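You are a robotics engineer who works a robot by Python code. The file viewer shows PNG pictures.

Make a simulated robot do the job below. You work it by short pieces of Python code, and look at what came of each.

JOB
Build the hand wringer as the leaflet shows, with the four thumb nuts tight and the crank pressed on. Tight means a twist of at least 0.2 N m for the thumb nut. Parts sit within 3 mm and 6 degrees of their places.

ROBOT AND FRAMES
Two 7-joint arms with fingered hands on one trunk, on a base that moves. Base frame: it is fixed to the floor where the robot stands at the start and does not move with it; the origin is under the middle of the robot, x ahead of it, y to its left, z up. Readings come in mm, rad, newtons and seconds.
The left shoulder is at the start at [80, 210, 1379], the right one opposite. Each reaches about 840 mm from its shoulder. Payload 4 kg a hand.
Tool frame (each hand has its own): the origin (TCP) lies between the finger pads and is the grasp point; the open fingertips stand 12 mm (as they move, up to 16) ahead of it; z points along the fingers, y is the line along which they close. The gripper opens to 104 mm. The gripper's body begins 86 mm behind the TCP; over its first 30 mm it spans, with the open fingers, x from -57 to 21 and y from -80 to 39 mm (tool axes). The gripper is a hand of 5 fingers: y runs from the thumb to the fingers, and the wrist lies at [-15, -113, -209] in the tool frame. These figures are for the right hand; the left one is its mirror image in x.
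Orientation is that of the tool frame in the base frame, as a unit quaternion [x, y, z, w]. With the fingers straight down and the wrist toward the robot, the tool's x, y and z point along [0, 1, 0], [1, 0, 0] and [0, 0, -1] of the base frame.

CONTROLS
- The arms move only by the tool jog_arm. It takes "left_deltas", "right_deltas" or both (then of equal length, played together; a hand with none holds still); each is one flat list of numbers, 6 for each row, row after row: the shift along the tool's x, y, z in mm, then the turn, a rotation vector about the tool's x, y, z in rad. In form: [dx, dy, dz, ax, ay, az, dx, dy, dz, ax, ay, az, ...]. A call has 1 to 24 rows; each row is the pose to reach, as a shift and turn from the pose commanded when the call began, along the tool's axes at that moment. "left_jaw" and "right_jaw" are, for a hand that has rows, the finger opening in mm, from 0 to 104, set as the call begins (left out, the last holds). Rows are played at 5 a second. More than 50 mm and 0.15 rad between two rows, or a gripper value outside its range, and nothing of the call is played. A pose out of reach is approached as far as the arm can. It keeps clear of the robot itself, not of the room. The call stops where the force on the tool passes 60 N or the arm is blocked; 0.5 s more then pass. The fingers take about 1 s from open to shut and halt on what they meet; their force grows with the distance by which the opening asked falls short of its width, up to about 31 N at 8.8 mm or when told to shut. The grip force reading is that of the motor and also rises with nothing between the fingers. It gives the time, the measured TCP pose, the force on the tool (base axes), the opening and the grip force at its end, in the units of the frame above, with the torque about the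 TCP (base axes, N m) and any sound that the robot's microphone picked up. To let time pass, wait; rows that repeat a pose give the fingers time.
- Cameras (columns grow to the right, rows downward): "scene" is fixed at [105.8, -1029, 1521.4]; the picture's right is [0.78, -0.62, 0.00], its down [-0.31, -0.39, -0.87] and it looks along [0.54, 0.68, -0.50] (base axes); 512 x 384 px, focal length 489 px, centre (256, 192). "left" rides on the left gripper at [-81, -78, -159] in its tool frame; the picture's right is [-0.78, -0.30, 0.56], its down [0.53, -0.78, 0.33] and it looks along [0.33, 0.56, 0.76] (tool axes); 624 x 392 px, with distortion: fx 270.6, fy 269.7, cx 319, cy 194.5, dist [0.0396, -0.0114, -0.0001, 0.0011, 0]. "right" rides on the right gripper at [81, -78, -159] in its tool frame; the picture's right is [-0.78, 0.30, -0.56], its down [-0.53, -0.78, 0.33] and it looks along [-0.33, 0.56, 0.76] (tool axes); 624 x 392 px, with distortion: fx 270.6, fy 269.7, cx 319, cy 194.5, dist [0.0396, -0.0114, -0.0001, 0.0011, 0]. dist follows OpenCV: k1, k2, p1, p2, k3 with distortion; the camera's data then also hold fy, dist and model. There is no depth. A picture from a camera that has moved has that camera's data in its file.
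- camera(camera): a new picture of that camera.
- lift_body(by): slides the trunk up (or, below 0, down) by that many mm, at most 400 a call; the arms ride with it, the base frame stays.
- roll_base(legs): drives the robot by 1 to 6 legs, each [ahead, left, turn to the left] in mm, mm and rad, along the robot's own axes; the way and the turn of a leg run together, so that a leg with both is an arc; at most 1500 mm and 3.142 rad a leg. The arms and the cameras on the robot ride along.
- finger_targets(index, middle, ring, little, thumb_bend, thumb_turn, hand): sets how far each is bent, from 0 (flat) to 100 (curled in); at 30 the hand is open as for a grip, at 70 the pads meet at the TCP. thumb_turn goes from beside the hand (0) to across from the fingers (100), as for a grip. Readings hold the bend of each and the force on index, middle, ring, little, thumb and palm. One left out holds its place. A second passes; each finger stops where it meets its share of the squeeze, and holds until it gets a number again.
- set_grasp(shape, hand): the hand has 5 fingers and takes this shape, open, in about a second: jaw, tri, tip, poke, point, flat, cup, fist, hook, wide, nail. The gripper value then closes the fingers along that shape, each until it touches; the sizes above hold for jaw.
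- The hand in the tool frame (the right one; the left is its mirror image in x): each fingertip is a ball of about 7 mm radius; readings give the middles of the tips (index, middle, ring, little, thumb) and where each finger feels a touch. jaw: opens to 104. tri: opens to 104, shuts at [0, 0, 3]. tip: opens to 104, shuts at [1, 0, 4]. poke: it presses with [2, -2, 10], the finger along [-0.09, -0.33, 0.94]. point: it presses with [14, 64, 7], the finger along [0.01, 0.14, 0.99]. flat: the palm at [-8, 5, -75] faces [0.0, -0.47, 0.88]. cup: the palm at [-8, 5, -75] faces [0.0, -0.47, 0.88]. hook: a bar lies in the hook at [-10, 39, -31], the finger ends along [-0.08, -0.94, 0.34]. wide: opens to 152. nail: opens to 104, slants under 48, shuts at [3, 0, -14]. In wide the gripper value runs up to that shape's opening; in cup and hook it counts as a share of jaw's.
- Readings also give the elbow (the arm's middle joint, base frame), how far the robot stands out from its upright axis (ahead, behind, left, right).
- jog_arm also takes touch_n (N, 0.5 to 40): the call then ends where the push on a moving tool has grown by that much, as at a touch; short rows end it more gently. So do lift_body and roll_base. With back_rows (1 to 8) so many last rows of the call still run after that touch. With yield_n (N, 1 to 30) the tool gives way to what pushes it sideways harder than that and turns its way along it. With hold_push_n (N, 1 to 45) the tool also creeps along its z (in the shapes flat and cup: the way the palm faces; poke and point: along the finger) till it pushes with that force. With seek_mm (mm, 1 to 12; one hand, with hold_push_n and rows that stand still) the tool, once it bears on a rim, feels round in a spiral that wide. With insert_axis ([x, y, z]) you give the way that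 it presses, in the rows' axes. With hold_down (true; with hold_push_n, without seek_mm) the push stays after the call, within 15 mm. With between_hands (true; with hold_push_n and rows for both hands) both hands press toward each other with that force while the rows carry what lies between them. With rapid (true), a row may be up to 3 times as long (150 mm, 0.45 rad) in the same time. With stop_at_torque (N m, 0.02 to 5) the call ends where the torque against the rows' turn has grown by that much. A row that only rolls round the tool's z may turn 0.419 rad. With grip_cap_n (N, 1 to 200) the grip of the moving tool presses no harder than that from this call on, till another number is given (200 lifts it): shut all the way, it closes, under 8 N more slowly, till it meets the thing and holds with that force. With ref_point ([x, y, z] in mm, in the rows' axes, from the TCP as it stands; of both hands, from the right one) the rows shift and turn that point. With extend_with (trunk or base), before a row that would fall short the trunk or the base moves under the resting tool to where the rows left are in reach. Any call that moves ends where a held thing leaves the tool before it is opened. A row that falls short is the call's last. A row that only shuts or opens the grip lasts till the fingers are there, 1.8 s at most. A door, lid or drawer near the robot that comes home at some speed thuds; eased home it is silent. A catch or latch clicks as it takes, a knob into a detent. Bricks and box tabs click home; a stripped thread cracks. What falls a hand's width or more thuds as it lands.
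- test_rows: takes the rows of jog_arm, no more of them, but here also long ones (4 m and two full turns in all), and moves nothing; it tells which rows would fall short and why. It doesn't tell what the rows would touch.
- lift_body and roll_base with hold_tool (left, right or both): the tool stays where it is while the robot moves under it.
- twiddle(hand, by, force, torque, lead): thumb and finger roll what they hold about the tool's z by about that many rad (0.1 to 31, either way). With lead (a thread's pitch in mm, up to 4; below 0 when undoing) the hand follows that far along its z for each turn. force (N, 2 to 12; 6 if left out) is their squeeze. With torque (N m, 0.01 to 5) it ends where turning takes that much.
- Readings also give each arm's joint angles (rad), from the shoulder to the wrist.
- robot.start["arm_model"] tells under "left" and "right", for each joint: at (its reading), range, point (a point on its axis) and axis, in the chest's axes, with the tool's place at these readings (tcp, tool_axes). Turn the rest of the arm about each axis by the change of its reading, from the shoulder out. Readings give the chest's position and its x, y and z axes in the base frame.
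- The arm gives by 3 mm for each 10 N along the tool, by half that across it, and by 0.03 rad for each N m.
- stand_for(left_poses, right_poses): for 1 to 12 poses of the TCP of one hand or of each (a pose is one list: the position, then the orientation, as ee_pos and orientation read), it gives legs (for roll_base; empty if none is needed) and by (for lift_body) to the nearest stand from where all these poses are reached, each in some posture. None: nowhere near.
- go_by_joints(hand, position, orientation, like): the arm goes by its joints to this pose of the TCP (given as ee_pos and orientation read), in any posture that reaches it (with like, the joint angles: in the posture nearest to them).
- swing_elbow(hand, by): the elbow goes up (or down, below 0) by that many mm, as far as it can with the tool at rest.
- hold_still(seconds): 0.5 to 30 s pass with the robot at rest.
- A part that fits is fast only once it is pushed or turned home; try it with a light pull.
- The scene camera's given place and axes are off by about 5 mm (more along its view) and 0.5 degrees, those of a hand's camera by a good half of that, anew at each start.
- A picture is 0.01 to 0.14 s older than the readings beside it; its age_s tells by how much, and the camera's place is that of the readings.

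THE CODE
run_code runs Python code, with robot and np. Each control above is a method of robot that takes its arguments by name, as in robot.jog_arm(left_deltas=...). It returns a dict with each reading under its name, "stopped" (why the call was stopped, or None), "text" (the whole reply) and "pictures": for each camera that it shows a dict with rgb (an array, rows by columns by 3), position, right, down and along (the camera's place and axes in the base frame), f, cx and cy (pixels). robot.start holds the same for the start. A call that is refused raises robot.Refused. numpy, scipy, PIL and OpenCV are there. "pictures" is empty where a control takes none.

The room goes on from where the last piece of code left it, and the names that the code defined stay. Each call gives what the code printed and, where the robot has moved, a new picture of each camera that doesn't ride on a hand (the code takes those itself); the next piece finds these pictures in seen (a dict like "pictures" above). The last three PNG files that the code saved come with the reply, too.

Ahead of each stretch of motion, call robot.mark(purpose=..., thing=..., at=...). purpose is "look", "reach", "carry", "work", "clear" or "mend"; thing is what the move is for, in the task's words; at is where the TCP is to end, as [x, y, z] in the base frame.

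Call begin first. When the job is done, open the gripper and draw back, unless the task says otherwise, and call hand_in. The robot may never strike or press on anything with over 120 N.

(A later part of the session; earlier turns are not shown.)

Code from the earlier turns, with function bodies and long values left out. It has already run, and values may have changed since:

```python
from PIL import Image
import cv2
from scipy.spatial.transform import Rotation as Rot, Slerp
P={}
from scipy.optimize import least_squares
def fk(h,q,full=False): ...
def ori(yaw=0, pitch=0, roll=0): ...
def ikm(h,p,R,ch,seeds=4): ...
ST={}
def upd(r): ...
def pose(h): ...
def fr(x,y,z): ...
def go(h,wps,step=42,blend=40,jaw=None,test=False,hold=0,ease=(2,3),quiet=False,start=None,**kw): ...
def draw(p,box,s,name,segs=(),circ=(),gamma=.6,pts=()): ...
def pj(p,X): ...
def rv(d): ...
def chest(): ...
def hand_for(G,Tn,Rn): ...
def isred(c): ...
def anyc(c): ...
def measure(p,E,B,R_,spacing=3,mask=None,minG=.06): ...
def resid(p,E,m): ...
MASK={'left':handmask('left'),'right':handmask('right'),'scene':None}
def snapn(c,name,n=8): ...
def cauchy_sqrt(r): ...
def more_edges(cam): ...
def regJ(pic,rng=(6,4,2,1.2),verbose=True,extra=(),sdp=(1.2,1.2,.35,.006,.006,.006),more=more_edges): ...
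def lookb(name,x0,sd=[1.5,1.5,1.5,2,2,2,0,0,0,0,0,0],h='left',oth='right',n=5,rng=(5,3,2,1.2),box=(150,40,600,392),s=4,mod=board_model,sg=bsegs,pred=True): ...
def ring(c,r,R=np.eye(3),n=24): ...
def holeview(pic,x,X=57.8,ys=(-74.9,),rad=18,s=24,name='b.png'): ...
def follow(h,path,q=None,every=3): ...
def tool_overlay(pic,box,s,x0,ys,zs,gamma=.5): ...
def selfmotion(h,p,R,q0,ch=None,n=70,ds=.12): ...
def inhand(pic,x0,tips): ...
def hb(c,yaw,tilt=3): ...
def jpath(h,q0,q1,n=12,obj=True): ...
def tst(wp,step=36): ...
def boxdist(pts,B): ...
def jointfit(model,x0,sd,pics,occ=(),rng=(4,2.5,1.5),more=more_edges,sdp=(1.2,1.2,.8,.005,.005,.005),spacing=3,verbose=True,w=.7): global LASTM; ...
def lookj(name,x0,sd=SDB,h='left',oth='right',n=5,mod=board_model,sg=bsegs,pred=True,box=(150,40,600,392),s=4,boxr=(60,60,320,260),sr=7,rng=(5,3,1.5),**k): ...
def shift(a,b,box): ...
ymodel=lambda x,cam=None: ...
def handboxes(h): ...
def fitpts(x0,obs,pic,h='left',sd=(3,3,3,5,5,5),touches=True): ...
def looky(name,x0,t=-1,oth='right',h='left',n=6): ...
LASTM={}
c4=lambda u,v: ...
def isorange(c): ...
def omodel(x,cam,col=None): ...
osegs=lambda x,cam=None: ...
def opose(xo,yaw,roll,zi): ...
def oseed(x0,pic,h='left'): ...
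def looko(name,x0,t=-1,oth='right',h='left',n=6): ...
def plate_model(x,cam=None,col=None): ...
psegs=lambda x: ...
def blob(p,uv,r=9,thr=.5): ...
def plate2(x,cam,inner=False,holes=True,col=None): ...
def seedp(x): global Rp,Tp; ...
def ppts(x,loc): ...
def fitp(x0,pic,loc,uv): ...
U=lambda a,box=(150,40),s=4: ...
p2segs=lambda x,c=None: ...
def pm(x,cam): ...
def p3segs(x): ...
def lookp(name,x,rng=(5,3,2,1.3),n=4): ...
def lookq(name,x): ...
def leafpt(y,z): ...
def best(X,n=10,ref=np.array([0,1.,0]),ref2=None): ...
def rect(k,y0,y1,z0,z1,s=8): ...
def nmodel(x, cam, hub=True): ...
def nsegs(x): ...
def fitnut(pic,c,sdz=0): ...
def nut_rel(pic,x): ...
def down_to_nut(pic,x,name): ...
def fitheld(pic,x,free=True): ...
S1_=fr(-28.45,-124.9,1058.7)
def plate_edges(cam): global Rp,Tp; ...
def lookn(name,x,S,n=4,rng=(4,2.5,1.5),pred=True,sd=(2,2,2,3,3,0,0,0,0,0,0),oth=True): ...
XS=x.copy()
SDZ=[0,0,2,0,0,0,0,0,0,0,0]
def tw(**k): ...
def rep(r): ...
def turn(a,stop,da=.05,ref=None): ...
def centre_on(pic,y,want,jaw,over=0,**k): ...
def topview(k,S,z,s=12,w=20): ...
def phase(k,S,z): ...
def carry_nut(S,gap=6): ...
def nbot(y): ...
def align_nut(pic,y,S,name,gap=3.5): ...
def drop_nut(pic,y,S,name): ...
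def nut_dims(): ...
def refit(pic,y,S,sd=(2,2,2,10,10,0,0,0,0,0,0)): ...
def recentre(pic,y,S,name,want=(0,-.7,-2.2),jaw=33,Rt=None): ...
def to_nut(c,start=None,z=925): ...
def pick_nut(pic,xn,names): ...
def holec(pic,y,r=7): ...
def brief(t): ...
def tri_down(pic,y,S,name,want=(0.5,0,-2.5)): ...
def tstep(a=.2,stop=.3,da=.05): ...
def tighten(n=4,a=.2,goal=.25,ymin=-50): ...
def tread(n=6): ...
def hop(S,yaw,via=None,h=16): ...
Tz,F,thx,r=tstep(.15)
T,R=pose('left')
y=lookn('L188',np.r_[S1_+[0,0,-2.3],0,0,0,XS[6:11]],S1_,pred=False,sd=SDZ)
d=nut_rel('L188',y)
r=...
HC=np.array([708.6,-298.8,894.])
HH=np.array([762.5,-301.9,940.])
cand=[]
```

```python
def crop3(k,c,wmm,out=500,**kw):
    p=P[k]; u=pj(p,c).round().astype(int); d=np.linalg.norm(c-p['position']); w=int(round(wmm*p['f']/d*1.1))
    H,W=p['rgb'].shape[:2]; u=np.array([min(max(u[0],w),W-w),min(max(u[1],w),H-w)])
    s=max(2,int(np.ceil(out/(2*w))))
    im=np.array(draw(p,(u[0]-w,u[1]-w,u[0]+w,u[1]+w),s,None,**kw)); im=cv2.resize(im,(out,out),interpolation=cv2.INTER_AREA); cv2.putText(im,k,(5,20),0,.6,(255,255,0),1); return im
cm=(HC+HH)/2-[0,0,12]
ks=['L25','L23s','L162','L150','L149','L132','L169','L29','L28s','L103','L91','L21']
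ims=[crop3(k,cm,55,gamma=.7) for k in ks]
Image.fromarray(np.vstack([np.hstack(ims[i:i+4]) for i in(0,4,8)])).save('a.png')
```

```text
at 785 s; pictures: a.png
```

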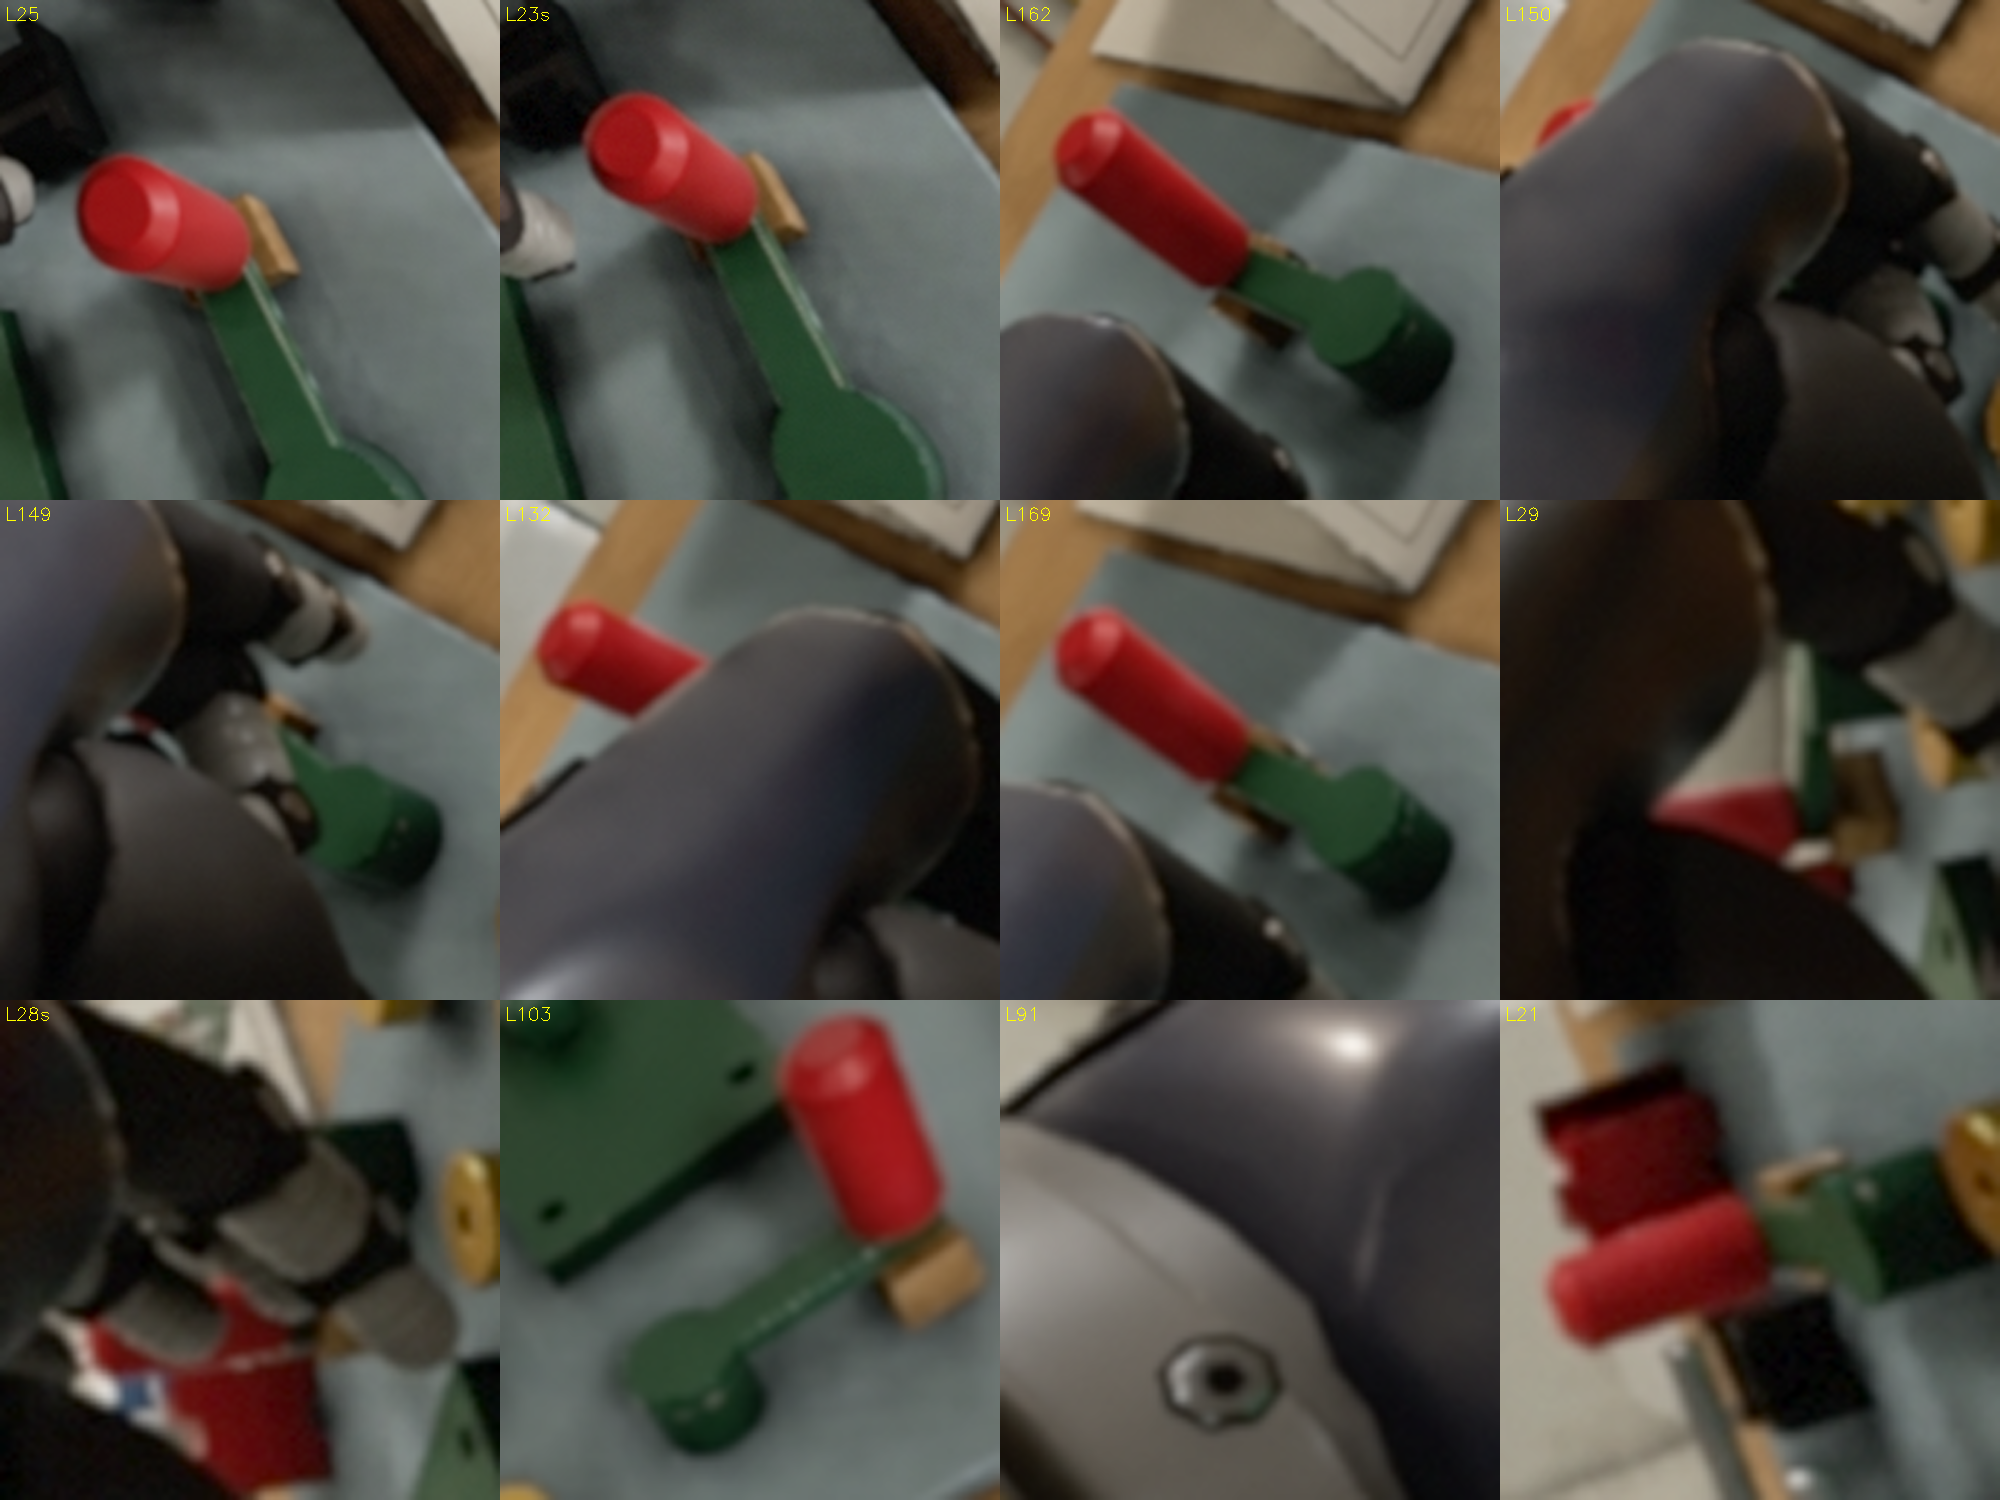

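```python
def cmodel(x,cam):
    T=x[:3];R=rv(x[3:6]);rh,H,rd,td,aw,L,rr,hh,ch=x[6:15]; W=lambda q:T+R@np.array(q,float); c=R.T@(cam-T); E=[]
    def sil(c0,r,z0,z1,col):
        v=np.r_[c[:2]-c0,0]; D=np.linalg.norm(v); v/=D; n=np.array([-v[1],v[0],0]); sn=min(r/D,.99); cs=np.sqrt(1-sn*sn)
        return [(W(np.r_[c0,z0]+r*(s*cs*n+sn*v)),W(np.r_[c0,z1]+r*(s*cs*n+sn*v)),col) for s in(1,-1)]
    def arc(c0,r,z,a0,a1,k,col):
        v=np.r_[c[:2]-c0,0]; v/=np.linalg.norm(v); n=np.array([-v[1],v[0],0]); th=np.radians(np.linspace(a0,a1,k+1)); r=r/np.cos(np.radians((a1-a0)/k)/2)**.67
        q=[W(np.r_[c0,z]+r*(np.cos(t)*v+np.sin(t)*n)) for t in th]; return [(a,b,col) for a,b in zip(q,q[1:])]
    o=np.zeros(2); hc=np.array([L,0.])
    E+=sil(o,rh,-H+1.5,-td-1,anyc)+sil(o,rd,-td+1,-1,anyc)
    E+=arc(o,rh-.3,-H+.3,-75,75,5,anyc) if c[2]>-H else arc(o,rh-.3,-H+.3,105,255,5,anyc)
    E+=arc(o,rd,0,100,260,6,anyc)+arc(o,rd,0,-80,80,6,anyc)
    for s in(1,-1):
        E.append((W([rd+1,s*aw,0]),W([L-rr-1,s*aw,0]),anyc)); E.append((W([rd+1,s*aw,-td]),W([L-rr-1,s*aw,-td]),anyc))
    E+=sil(hc,rr,4,hh-ch-1,isred)
    v=np.linalg.norm(c[:2]-hc); steep=(c[2]-hh)/v
    E+=arc(hc,rr,hh-ch,105,255,5,isred) if steep>1 else arc(hc,rr-ch,hh,115,245,5,isred)
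    B=[(W([0,0,-H/2]),R,np.array([rh*.72,rh*.72,H/2])),(W([(L+4)/2,0,-td/2]),R,np.array([(L+4)/2,aw,td/2])),(W([L,0,hh/2]),R,np.array([rr*.72,rr*.72,hh/2-1]))]
    return E,B
def csegs(x):
    T=x[:3];R=rv(x[3:6]);rh,H,rd,td,aw,L,rr,hh,ch=x[6:15]; W=lambda q:T+R@np.array(q,float)
    S=[ring(W([0,0,-H]),rh,R),ring(W([0,0,0]),rd,R),ring(W([0,0,-td]),rd,R),ring(W([L,0,hh]),rr-ch,R),ring(W([L,0,hh-ch]),rr,R),ring(W([L,0,2]),rr,R)]
    S+=[[W([10,s*aw,z]),W([L,s*aw,z])] for s in(1,-1) for z in(0,-td)]; return S
XC=np.r_[HC,0,0,-3.3,12,26,12.5,7,7,54,10.5,46,3.5]
ks=['L25','L23s','L162','L169','L103','L21','L149']
ims=[crop3(k,cm-[0,0,6],50,gamma=.7,segs=csegs(XC)) for k in ks+['L178']]
Image.fromarray(np.vstack([np.hstack(ims[i:i+4]) for i in(0,4)])).save('a.png')
```

```text
at 785 s; pictures: a.png
```

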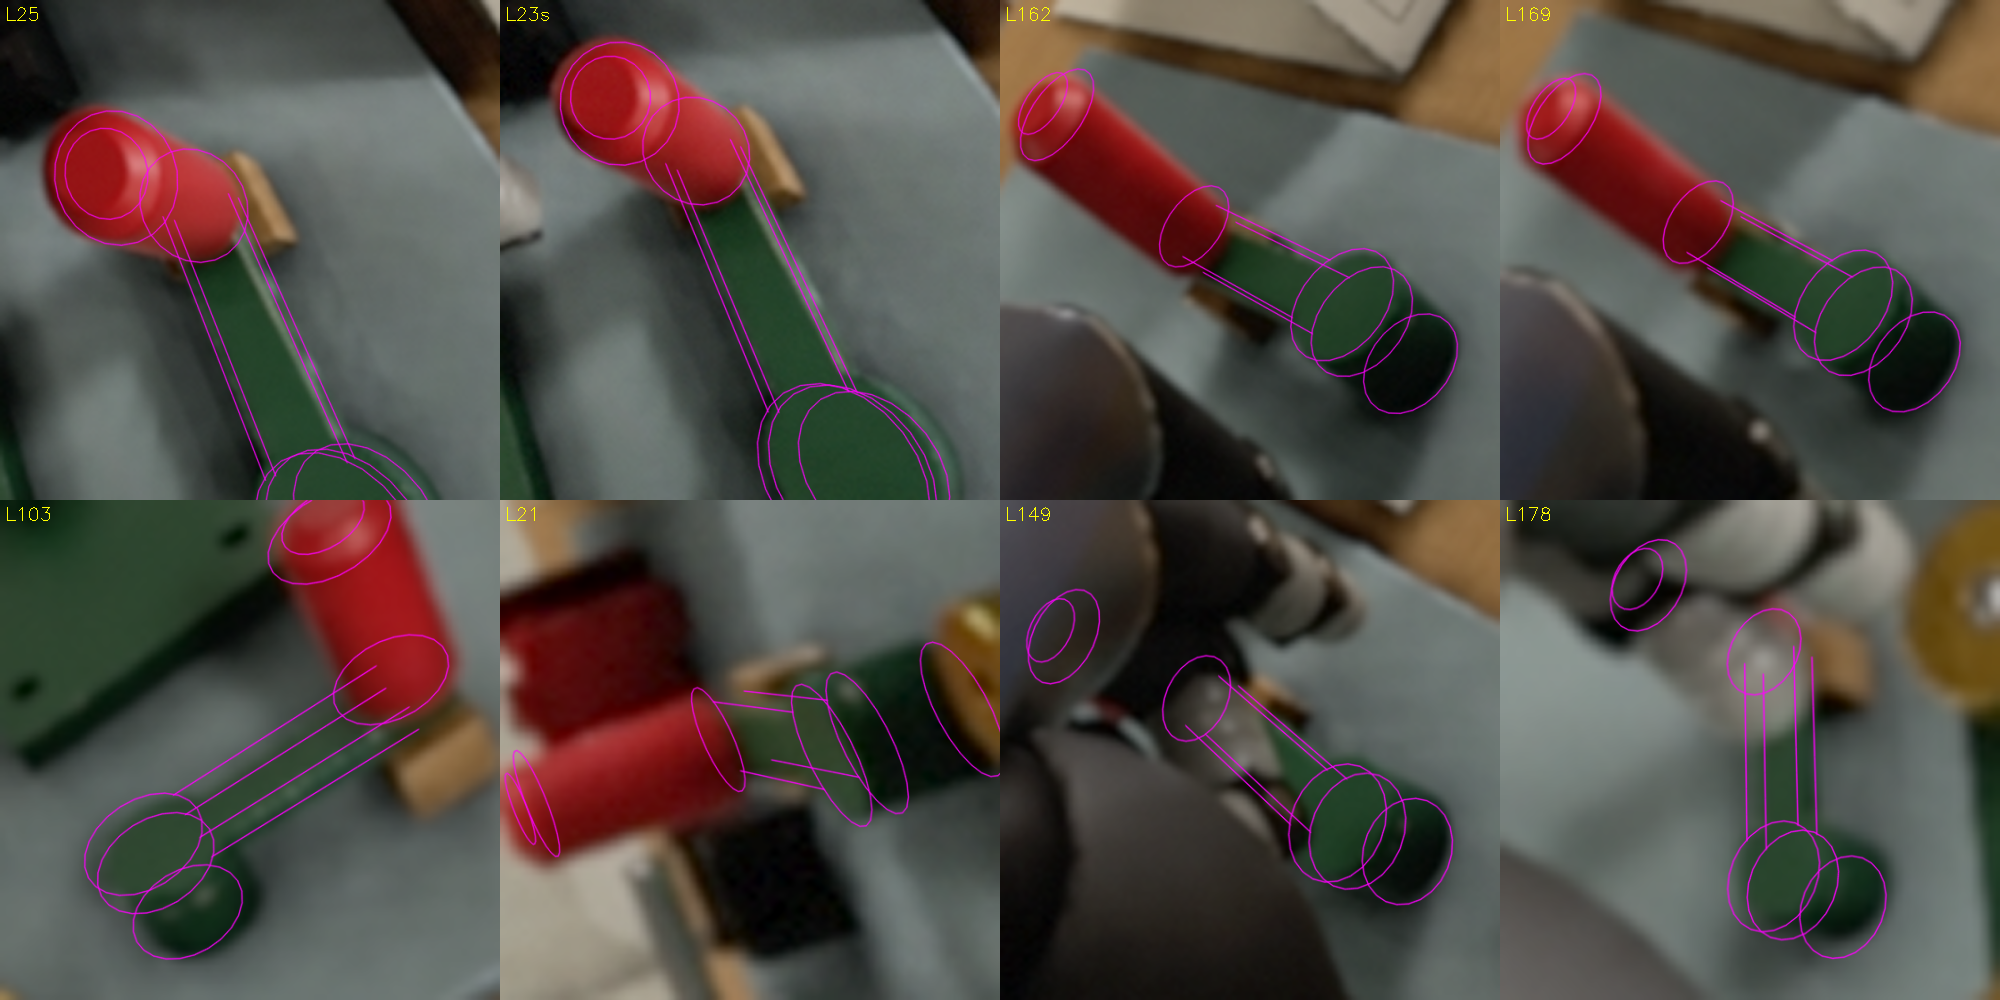

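```python
def fitshape(model,x0,sd,pics,rng=(4,2.5,1.5,1.2),sp=1.2,spacing=2,occ=()):
    x0=np.array(x0,float);x=x0.copy();sd=np.array(sd,float);free=sd>0;nf=free.sum(); D={i:np.zeros(3) for i in pics}
    cam=lambda i,d:P[i]|{'position':P[i]['position']+d}
    for R_ in rng:
        MS={}
        for i in pics:
            p=cam(i,D[i]); E,B=model(x,p['position']); MS[i]=measure(p,E,B+list(occ),R_,spacing=spacing,mask=MASK.get(P[i]['cam']))
        def res(z):
            y=x0.copy();y[free]=z[:nf];o=[(z[:nf]-x0[free])/sd[free],z[nf:]/sp]
            for k,i in enumerate(pics):
                p=cam(i,z[nf+3*k:nf+3*k+3]); o.append(cauchy_sqrt(resid(p,model(y,p['position'])[0],MS[i])/.5))
            return np.concatenate(o)
        s=least_squares(res,np.r_[x[free],*[D[i] for i in pics]],x_scale=np.r_[sd[free],[sp]*3*len(pics)]); x[free]=s.x[:nf]
        for k,i in enumerate(pics): D[i]=s.x[nf+3*k:nf+3*k+3]
    print(x.round(2).tolist(),np.sqrt(np.diag(np.linalg.inv(s.jac.T@s.jac)))[:nf].round(2).tolist()); print({i:(D[i].round(1).tolist(),len(MS[i])) for i in pics})
    global LASTM; LASTM=MS
    return x,D
ks=['L25','L23s','L162','L169','L103','L21','L160']
x0=XC.copy(); x0[0]+=1; x0[6:15]=[12.5,26,12,7,6,55,10.8,46,3.5]
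XC,D=fitshape(cmodel,x0,[3,3,1,0,0,3,1,1,1,2,1,2,1,3,1],ks)
ims=[]
for k in ks+['L169']:
    y=XC.copy(); y[:3]-=D[k]; ims.append(crop3(k,cm-[0,0,6],52,gamma=.6,segs=csegs(y)))
Image.fromarray(np.vstack([np.hstack(ims[i:i+4]) for i in(0,4)])).save('a.png')
ims=[crop3(k,XC[:3]-[0,0,12],22,out=660,gamma=.45) for k in('L162','L103','L149')]
Image.fromarray(np.hstack(ims)).save('b.png')
```

```text
[710.4, -299.79, 892.71, 0.0, 0.0, -0.87, 12.41, 25.21, 12.78, -0.01, 6.14, 52.74, 10.33, 49.59, 4.52] [0.57, 0.47, 0.59, 0.07, 0.07, 0.23, 0.07, 0.18, 0.04, 0.18, 0.05, 0.42, 0.52]
{'L25': ([-0.8, -0.7, 0.0], 161), 'L23s': ([0.2, 0.5, -1.2], 185), 'L162': ([0.4, -0.5, 1.5], 140), 'L169': ([0.7, -0.4, 0.8], 95), 'L103': ([-1.4, 1.0, 1.3], 107), 'L21': ([-0.6, -0.4, -1.0], 81), 'L160': ([1.3, 0.6, 0.4], 122)}
at 785 s; pictures: a.png, b.png
```

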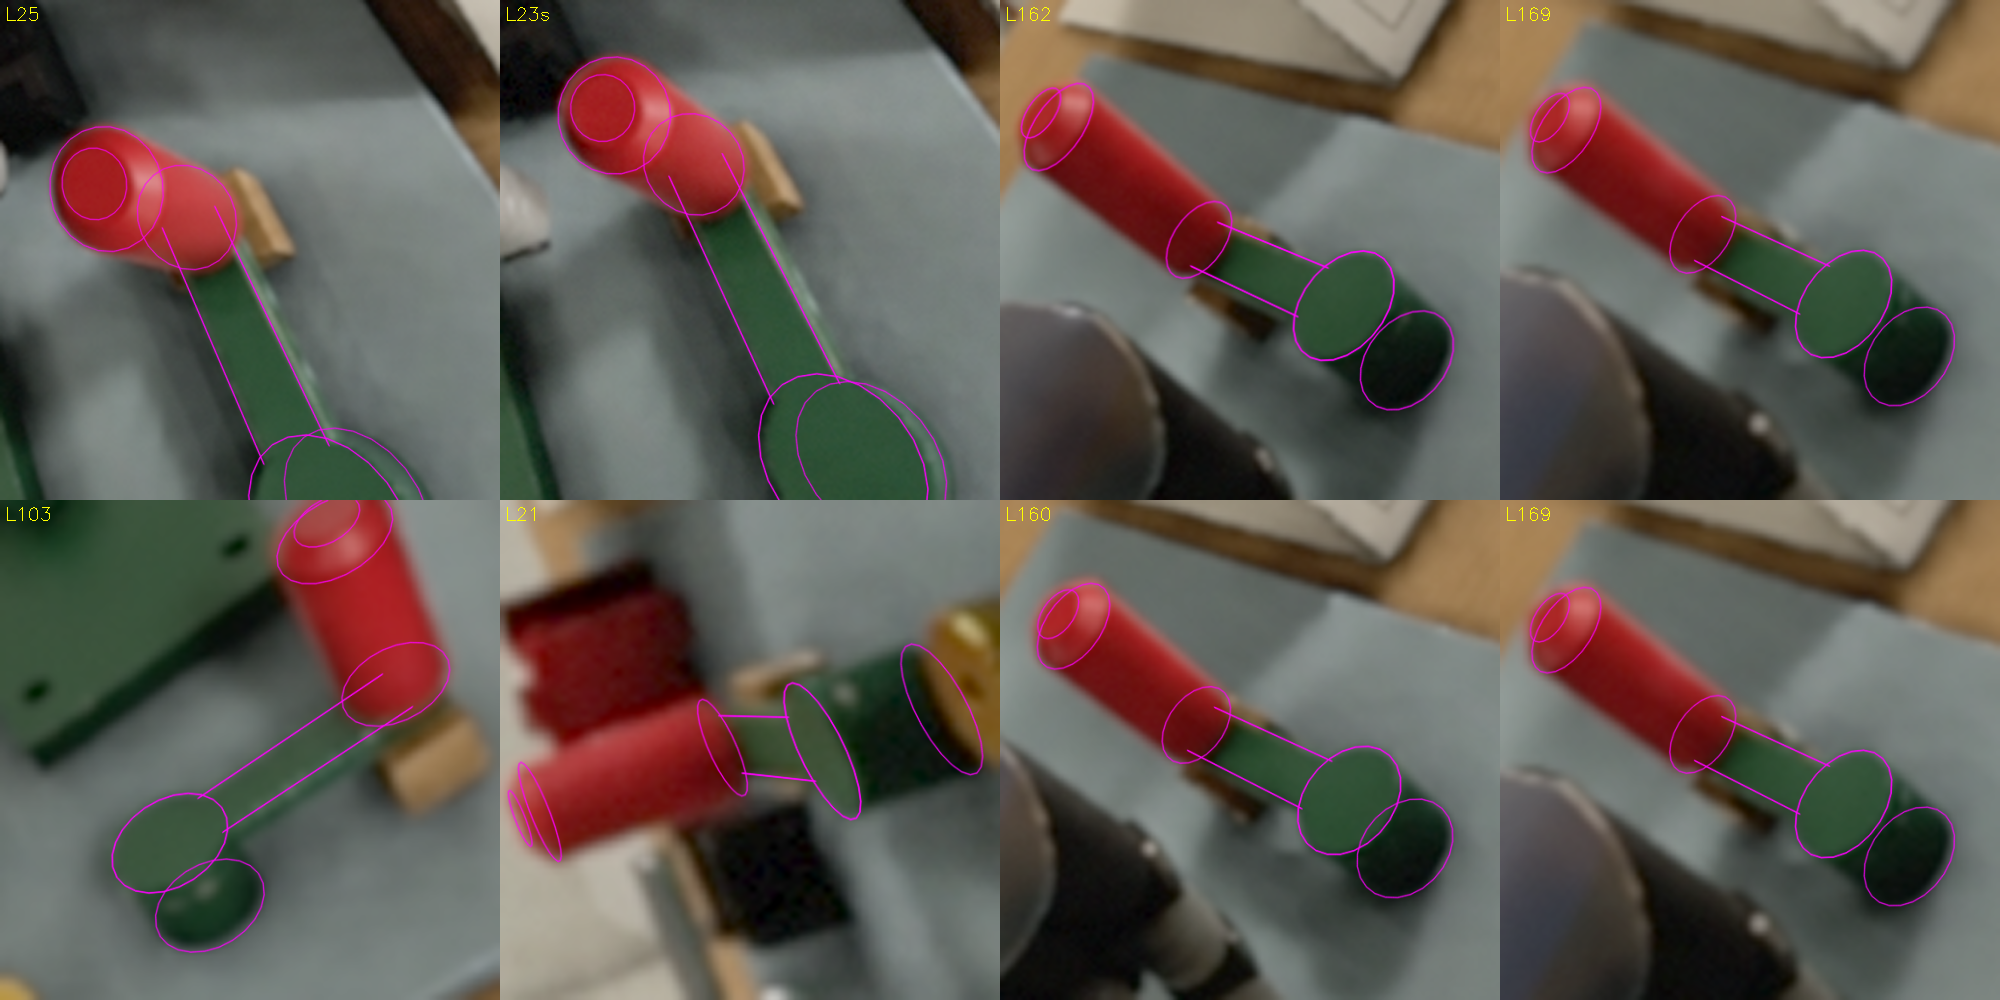

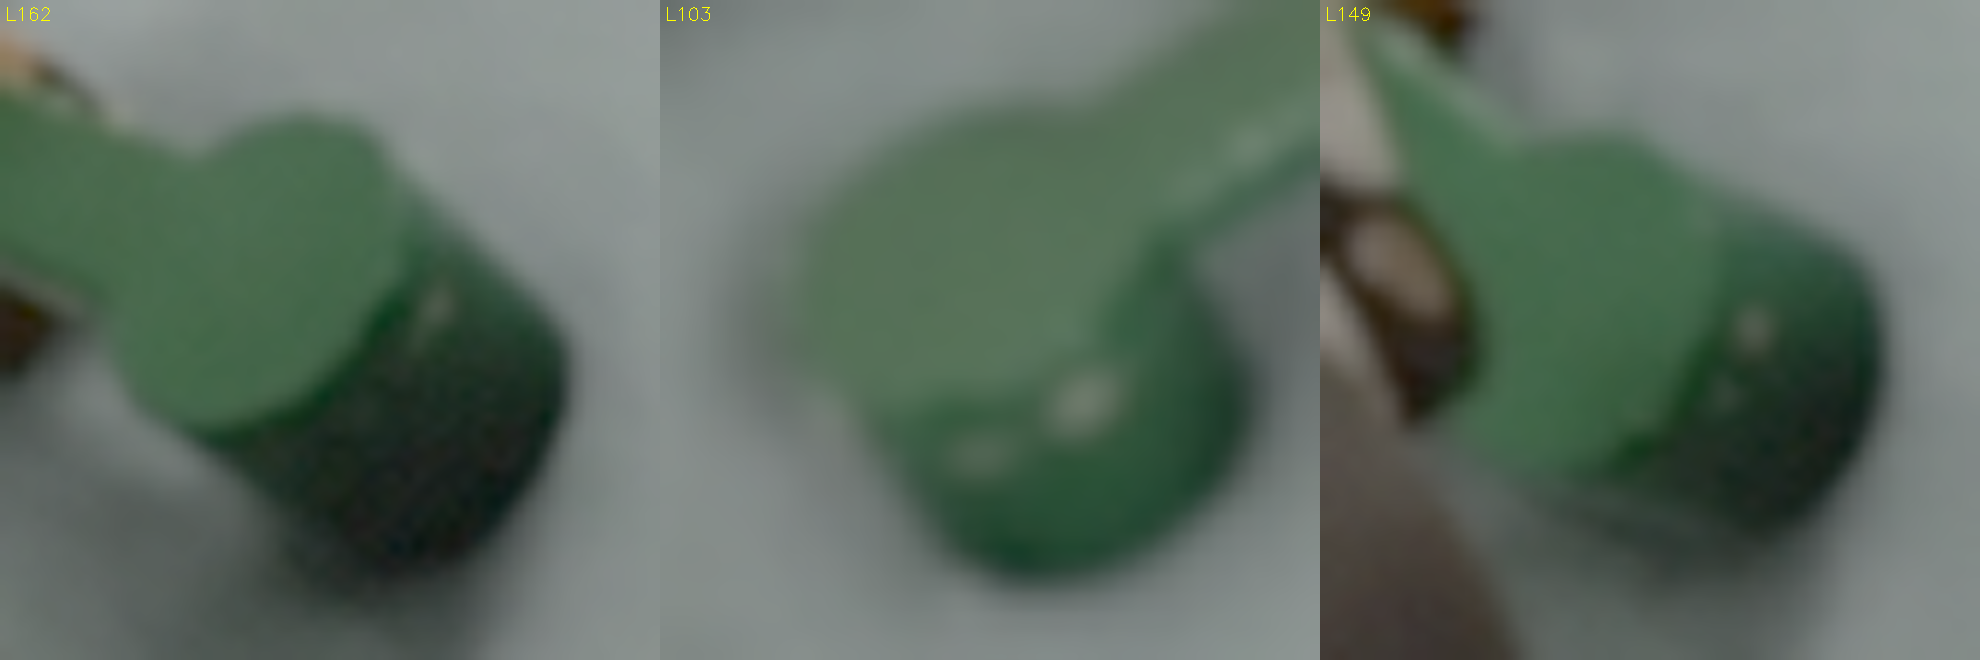

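```python
XC[9]=7.5; XC[8]=12.6; XC[6]=12.5; XC[2]=893.; XC[7]=25.
AX=fr(0,-165,939); AD=fr(0,1,0)-fr(0,0,0); print(AX,AD)
Rc_final=np.array([[0,0,-1.],np.cross(-AD,[0,0,-1.]),-AD]).T; print(Rc_final.round(3),np.linalg.det(Rc_final))
ch0=chest()
def poses_for(yaw,sw=0,pitch=0):
    Rp=ori(yaw,pitch); Tp=XC[:3]-[0,0,8.5]; Rc=rv(XC[3:6]); G_=(Rp.T@(XC[:3]-Tp),Rp.T@Rc)
    Rn=Rot.from_rotvec(AD*np.radians(sw)).as_matrix()@Rc_final
    Tf,Rf=hand_for(G_,AX-AD*25,Rn); return (Tp,Rp),(Tf,Rf)
for yaw in(75,90,105,120):
    (Tp,Rp),_=poses_for(yaw)
    for dx,dy,dz in((0,0,0),(0,0,120),(0,0,220),(0,100,120),(0,-100,120),(60,-100,120)):
        q,e,m,el=ikm('right',Tp,Rp,ch0+[dx,dy,dz]); print('pick',yaw,(dx,dy,dz),q.round(2),'e %.0f m %.2f'%(e,m),el.round())
for yaw,sw in((90,0),(105,0),(120,0),(90,-30),(90,30)):
    _,(Tf,Rf)=poses_for(yaw,sw); print('wrist',(Tf+Rf@np.array([-15,-113,-209.])).round())
    for dx,dy,dz in((0,0,0),(0,-150,0),(0,-300,0),(0,-300,120),(0,-300,-100),(0,-450,0)):
        q,e,m,el=ikm('right',Tf,Rf,ch0+[dx,dy,dz]); print('press',yaw,sw,(dx,dy,dz),q.round(2),'e %.0f m %.2f'%(e,m),el.round())
```

```text
[ 619.55639146 -738.91722751  939.        ] [0.00543708 0.99998522 0.        ]
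[[ 0.     1.    -0.005]
 [ 0.    -0.005 -1.   ]
 [-1.     0.    -0.   ]] 1.0000000000000375
pick 75 (0, 0, 0) [-0.15  0.91 -0.67  0.79  0.96 -1.1  -0.81] e 0 m 0.75 [ 455. -592. 1073.]
pick 75 (0, 0, 120) [-0.32  0.92 -0.56  0.28  1.13 -0.82 -1.2 ] e 0 m 0.25 [ 449. -552. 1194.]
pick 75 (0, 0, 220) [-0.42  1.02 -0.2   0.03  1.18 -0.61 -1.67] e 195 m 0.00 [ 453. -518. 1314.]
pick 75 (0, 100, 120) [-0.04  0.75 -0.54  0.59  1.01 -0.99 -1.24] e 0 m 0.56 [ 421. -518. 1158.]
pick 75 (0, -100, 120) [-0.6   1.16 -0.39  0.03  1.17 -0.65 -1.29] e 158 m 0.00 [ 453. -568. 1253.]
pick 75 (60, -100, 120) [-0.53  0.91 -0.64  0.31  1.08 -0.69 -0.92] e 0 m 0.28 [ 490. -610. 1193.]
pick 90 (0, 0, 0) [-0.21  1.02 -0.64  0.57  1.13 -1.2  -1.17] e 0 m 0.53 [ 472. -576. 1098.]
pick 90 (0, 0, 120) [-0.44  1.19 -0.31  0.03  1.19 -0.89 -1.76] e 224 m 0.00 [ 476. -504. 1259.]
pick 90 (0, 0, 220) [-0.45  1.1  -0.37  0.03  1.39 -0.8  -1.95] e 297 m 0.00 [ 463. -508. 1335.]
pick 90 (0, 100, 120) [-0.08  0.93 -0.76  0.3   1.36 -1.07 -1.59] e 0 m 0.26 [ 460. -509. 1198.]
pick 90 (0, -100, 120) [-0.59  1.24 -0.36  0.03  1.22 -0.81 -1.6 ] e 239 m 0.00 [ 461. -565. 1273.]
pick 90 (60, -100, 120) [-0.63  1.11 -0.4   0.03  1.21 -0.79 -1.5 ] e 111 m 0.00 [ 504. -567. 1240.]
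pick 105 (0, 0, 0) [-0.3   1.2  -0.78  0.2   1.4  -1.28 -1.56] e 0 m 0.17 [ 493. -546. 1146.]
pick 105 (0, 0, 120) [-0.43  1.22 -0.37  0.03  1.18 -1.07 -1.92] e 223 m 0.00 [ 481. -505. 1269.]
pick 105 (0, 0, 220) [-0.48  1.21 -0.34  0.03  1.33 -0.93 -2.19] e 424 m 0.00 [ 474. -494. 1364.]
pick 105 (0, 100, 120) [-0.22  1.11 -0.37  0.03  1.09 -1.19 -1.96] e 85 m 0.00 [ 484. -463. 1239.]
pick 105 (0, -100, 120) [-0.65  1.34 -0.45  0.03  1.38 -0.98 -1.94] e 396 m 0.00 [ 463. -547. 1303.]
pick 105 (60, -100, 120) [-0.63  1.19 -0.41  0.03  1.24 -0.96 -1.75] e 184 m 0.00 [ 511. -560. 1259.]
pick 120 (0, 0, 0) [-0.47  1.38 -0.69  0.03  1.38 -1.4  -1.97] e 184 m 0.00 [ 494. -494. 1197.]
pick 120 (0, 0, 120) [-0.46  1.36 -0.27  0.03  1.03 -1.16 -2.16] e 372 m 0.00 [ 489. -491. 1306.]
pick 120 (0, 0, 220) [-0.54  1.35 -0.33  0.03  1.28 -1.02 -2.46] e 613 m 0.00 [ 478. -471. 1405.]
pick 120 (0, 100, 120) [-0.24  1.27 -0.11  0.03  0.78 -1.25 -2.19] e 257 m 0.00 [ 501. -449. 1281.]
pick 120 (0, -100, 120) [-0.64  1.46 -0.32  0.03  1.18 -1.07 -2.14] e 502 m 0.00 [ 468. -542. 1335.]
pick 120 (60, -100, 120) [-0.75  1.34 -0.55  0.03  1.45 -1.11 -2.13] e 424 m 0.00 [ 506. -526. 1303.]
wrist [ 506. -964.  922.]
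press 90 0 (0, 0, 0) [ 1.04  0.64 -0.41  0.57  1.78 -1.72 -0.4 ] e 0 m 0.29 [ 305. -761. 1018.]
press 90 0 (0, -150, 0) [ 0.75  0.22 -0.17  1.12  1.63 -1.52 -0.24] e 0 m 0.49 [ 259. -798.  971.]
press 90 0 (0, -300, 0) [ 0.38  0.01 -0.2   1.34  1.7  -1.11 -0.26] e 0 m 0.90 [ 212. -913.  968.]
press 90 0 (0, -300, 120) [ 0.13  0.17  0.07  0.74  1.86 -1.21 -0.73] e 0 m 0.71 [ 260. -917. 1089.]
press 90 0 (0, -300, -100) [ 0.29  0.02 -0.12  1.67  1.52 -1.1   0.11] e 0 m 0.90 [ 214. -913.  868.]
press 90 0 (0, -450, 0) [ 0.06  0.06 -0.44  1.29  1.96 -0.59 -0.43] e 0 m 0.90 [  229. -1073.   968.]
wrist [ 514. -964.  894.]
press 105 0 (0, 0, 0) [ 0.93  0.73 -0.2   0.3   1.75 -1.85 -0.74] e 0 m 0.16 [ 336. -764. 1031.]
press 105 0 (0, -150, 0) [ 0.72  0.26 -0.17  0.97  1.79 -1.58 -0.56] e 0 m 0.43 [ 270. -806.  974.]
press 105 0 (0, -300, 0) [ 0.33  0.06 -0.17  1.19  1.91 -1.19 -0.64] e 0 m 0.82 [ 226. -917.  968.]
press 105 0 (0, -300, 120) [-0.01  0.3   0.4   0.48  1.8  -1.43 -1.09] e 0 m 0.44 [ 299. -906. 1096.]
press 105 0 (0, -300, -100) [ 0.31  0.03 -0.14  1.56  1.75 -1.11 -0.28] e 0 m 0.90 [ 218. -914.  868.]
press 105 0 (0, -450, 0) [-0.3   0.1  -0.04  1.15  2.22 -0.76 -0.91] e 0 m 0.65 [  239. -1062.   968.]
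wrist [ 529. -964.  868.]
press 120 0 (0, 0, 0) [ 0.9   0.98  0.2   0.03  1.36 -1.96 -1.24] e 143 m 0.00 [ 380. -798. 1086.]
press 120 0 (0, -150, 0) [ 0.67  0.34 -0.16  0.78  1.92 -1.68 -0.88] e 0 m 0.33 [ 291. -818.  979.]
press 120 0 (0, -300, 0) [ 0.16  0.14  0.01  1.02  2.03 -1.34 -0.97] e 0 m 0.67 [ 249. -918.  968.]
press 120 0 (0, -300, 120) [ 0.2   0.55  0.55  0.03  1.51 -1.64 -1.57] e 56 m 0.00 [ 371. -932. 1125.]
press 120 0 (0, -300, -100) [ 0.26  0.08 -0.11  1.42  1.95 -1.19 -0.65] e 0 m 0.82 [ 232. -918.  868.]
press 120 0 (0, -450, 0) [-0.71  0.2   0.51  0.98  2.18 -1.03 -1.2 ] e 0 m 0.68 [  254. -1030.   971.]
wrist [ 529. -964.  868.]
press 90 -30 (0, 0, 0) [ 0.9   0.98  0.2   0.03  1.36 -1.96 -1.24] e 143 m 0.00 [ 380. -798. 1086.]
press 90 -30 (0, -150, 0) [ 0.67  0.34 -0.16  0.78  1.92 -1.68 -0.88] e 0 m 0.33 [ 291. -818.  979.]
press 90 -30 (0, -300, 0) [ 0.16  0.14  0.01  1.02  2.03 -1.34 -0.97] e 0 m 0.67 [ 249. -918.  968.]
press 90 -30 (0, -300, 120) [ 0.2   0.55  0.55  0.03  1.51 -1.64 -1.57] e 56 m 0.00 [ 371. -932. 1125.]
press 90 -30 (0, -300, -100) [ 0.26  0.08 -0.11  1.42  1.95 -1.19 -0.65] e 0 m 0.82 [ 232. -918.  868.]
press 90 -30 (0, -450, 0) [-0.71  0.2   0.51  0.98  2.18 -1.03 -1.2 ] e 0 m 0.68 [  254. -1030.   971.]
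wrist [ 512. -964.  981.]
press 90 30 (0, 0, 0) [ 1.17  0.65 -0.63  0.82  1.62 -1.64  0.2 ] e 0 m 0.37 [ 283. -773. 1019.]
press 90 30 (0, -150, 0) [ 0.83  0.23 -0.28  1.31  1.34 -1.54  0.39] e 0 m 0.47 [ 257. -805.  972.]
press 90 30 (0, -300, 0) [ 0.31  0.03 -0.14  1.52  1.26 -1.16  0.53] e 0 m 0.84 [ 216. -913.  968.]
press 90 30 (0, -300, 120) [ 0.36  0.09 -0.22  1.05  1.48 -1.06  0.09] e 0 m 0.95 [ 234. -921. 1088.]
press 90 30 (0, -300, -100) [ 0.28  0.1  -0.12  1.79  1.15 -1.28  0.87] e 0 m 0.72 [ 237. -920.  868.]
press 90 30 (0, -450, 0) [ 0.1   0.08 -0.47  1.48  1.14 -0.66  0.78] e 0 m 1.09 [  232. -1074.   968.]
at 785 s; pictures: none, as the robot has not moved
```

```python
snapn('scene','S190',4); snapn('right','R190',4)
def armpts(h,q=None,ch=None):
    q=np.array(ST[h+'_joint angles']) if q is None else q; ch=chest() if ch is None else ch
    T,RT,pts,axs=fk(h,q,True); return T+ch,RT,np.array(pts)+ch,np.array(axs)
T,RT,pts,axs=armpts('left'); print(T.round(1),pose('left')[0]); print(pts.round()); print(axs.round(2)); print('in tool',((pts-T)@RT).round(),(axs@RT).round(2))
def sph(p,c,r):
    v=c-p['position']; v/=np.linalg.norm(v); a=np.cross(v,[0,0,1.]); a/=np.linalg.norm(a); return ring(c,r,np.array([a,np.cross(v,a),v]).T)
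p=P['S190']; el,wr=pts[3],pts[5]
segs=[[el,wr]]+[sph(p,el+(wr-el)*t,40) for t in(0,.35,.7,1)]+[sph(p,T+RT@np.array([-81,-78,-159.]),25)]
draw(p,(140,70,440,330),6,'a.png',segs=segs,gamma=.7)
p=P['R190']; segs=[[el,wr]]+[sph(p,el+(wr-el)*t,40) for t in(0,.35,.7,1)]+[sph(p,T+RT@np.array([-81,-78,-159.]),25)]
draw(p,(0,0,624,392),3,'b.png',segs=segs,gamma=.7)
```

```text
noise 3.97
[ 593.  -693.1 1057.2] [ 591.6 -697.5 1053.7]
[[ 227. -194. 1338.]
 [ 227. -194. 1268.]
 [ 253. -274. 1235.]
 [ 296. -459. 1144.]
 [ 376. -491. 1192.]
 [ 538. -591. 1265.]
 [ 563. -625. 1210.]]
[[-0.    0.    1.  ]
 [-0.95 -0.3  -0.  ]
 [-0.28  0.89  0.37]
 [-0.59 -0.46  0.66]
 [-0.79  0.49 -0.36]
 [-0.58 -0.78  0.22]
 [-0.36  0.49  0.79]]
in tool [[  -2. -616. -286.]
 [  -2. -617. -216.]
 [ -28. -538. -182.]
 [-102. -363.  -89.]
 [ -57. -290. -137.]
 [  15. -114. -209.]
 [  15.  -71. -153.]] [[-0.    0.01 -1.  ]
 [-0.95 -0.32  0.  ]
 [ 0.29 -0.88 -0.38]
 [-0.75  0.03 -0.66]
 [-0.35 -0.87  0.36]
 [-0.93  0.29 -0.22]
 [ 0.   -0.6  -0.8 ]]
at 785 s; pictures: a.png, b.png
```

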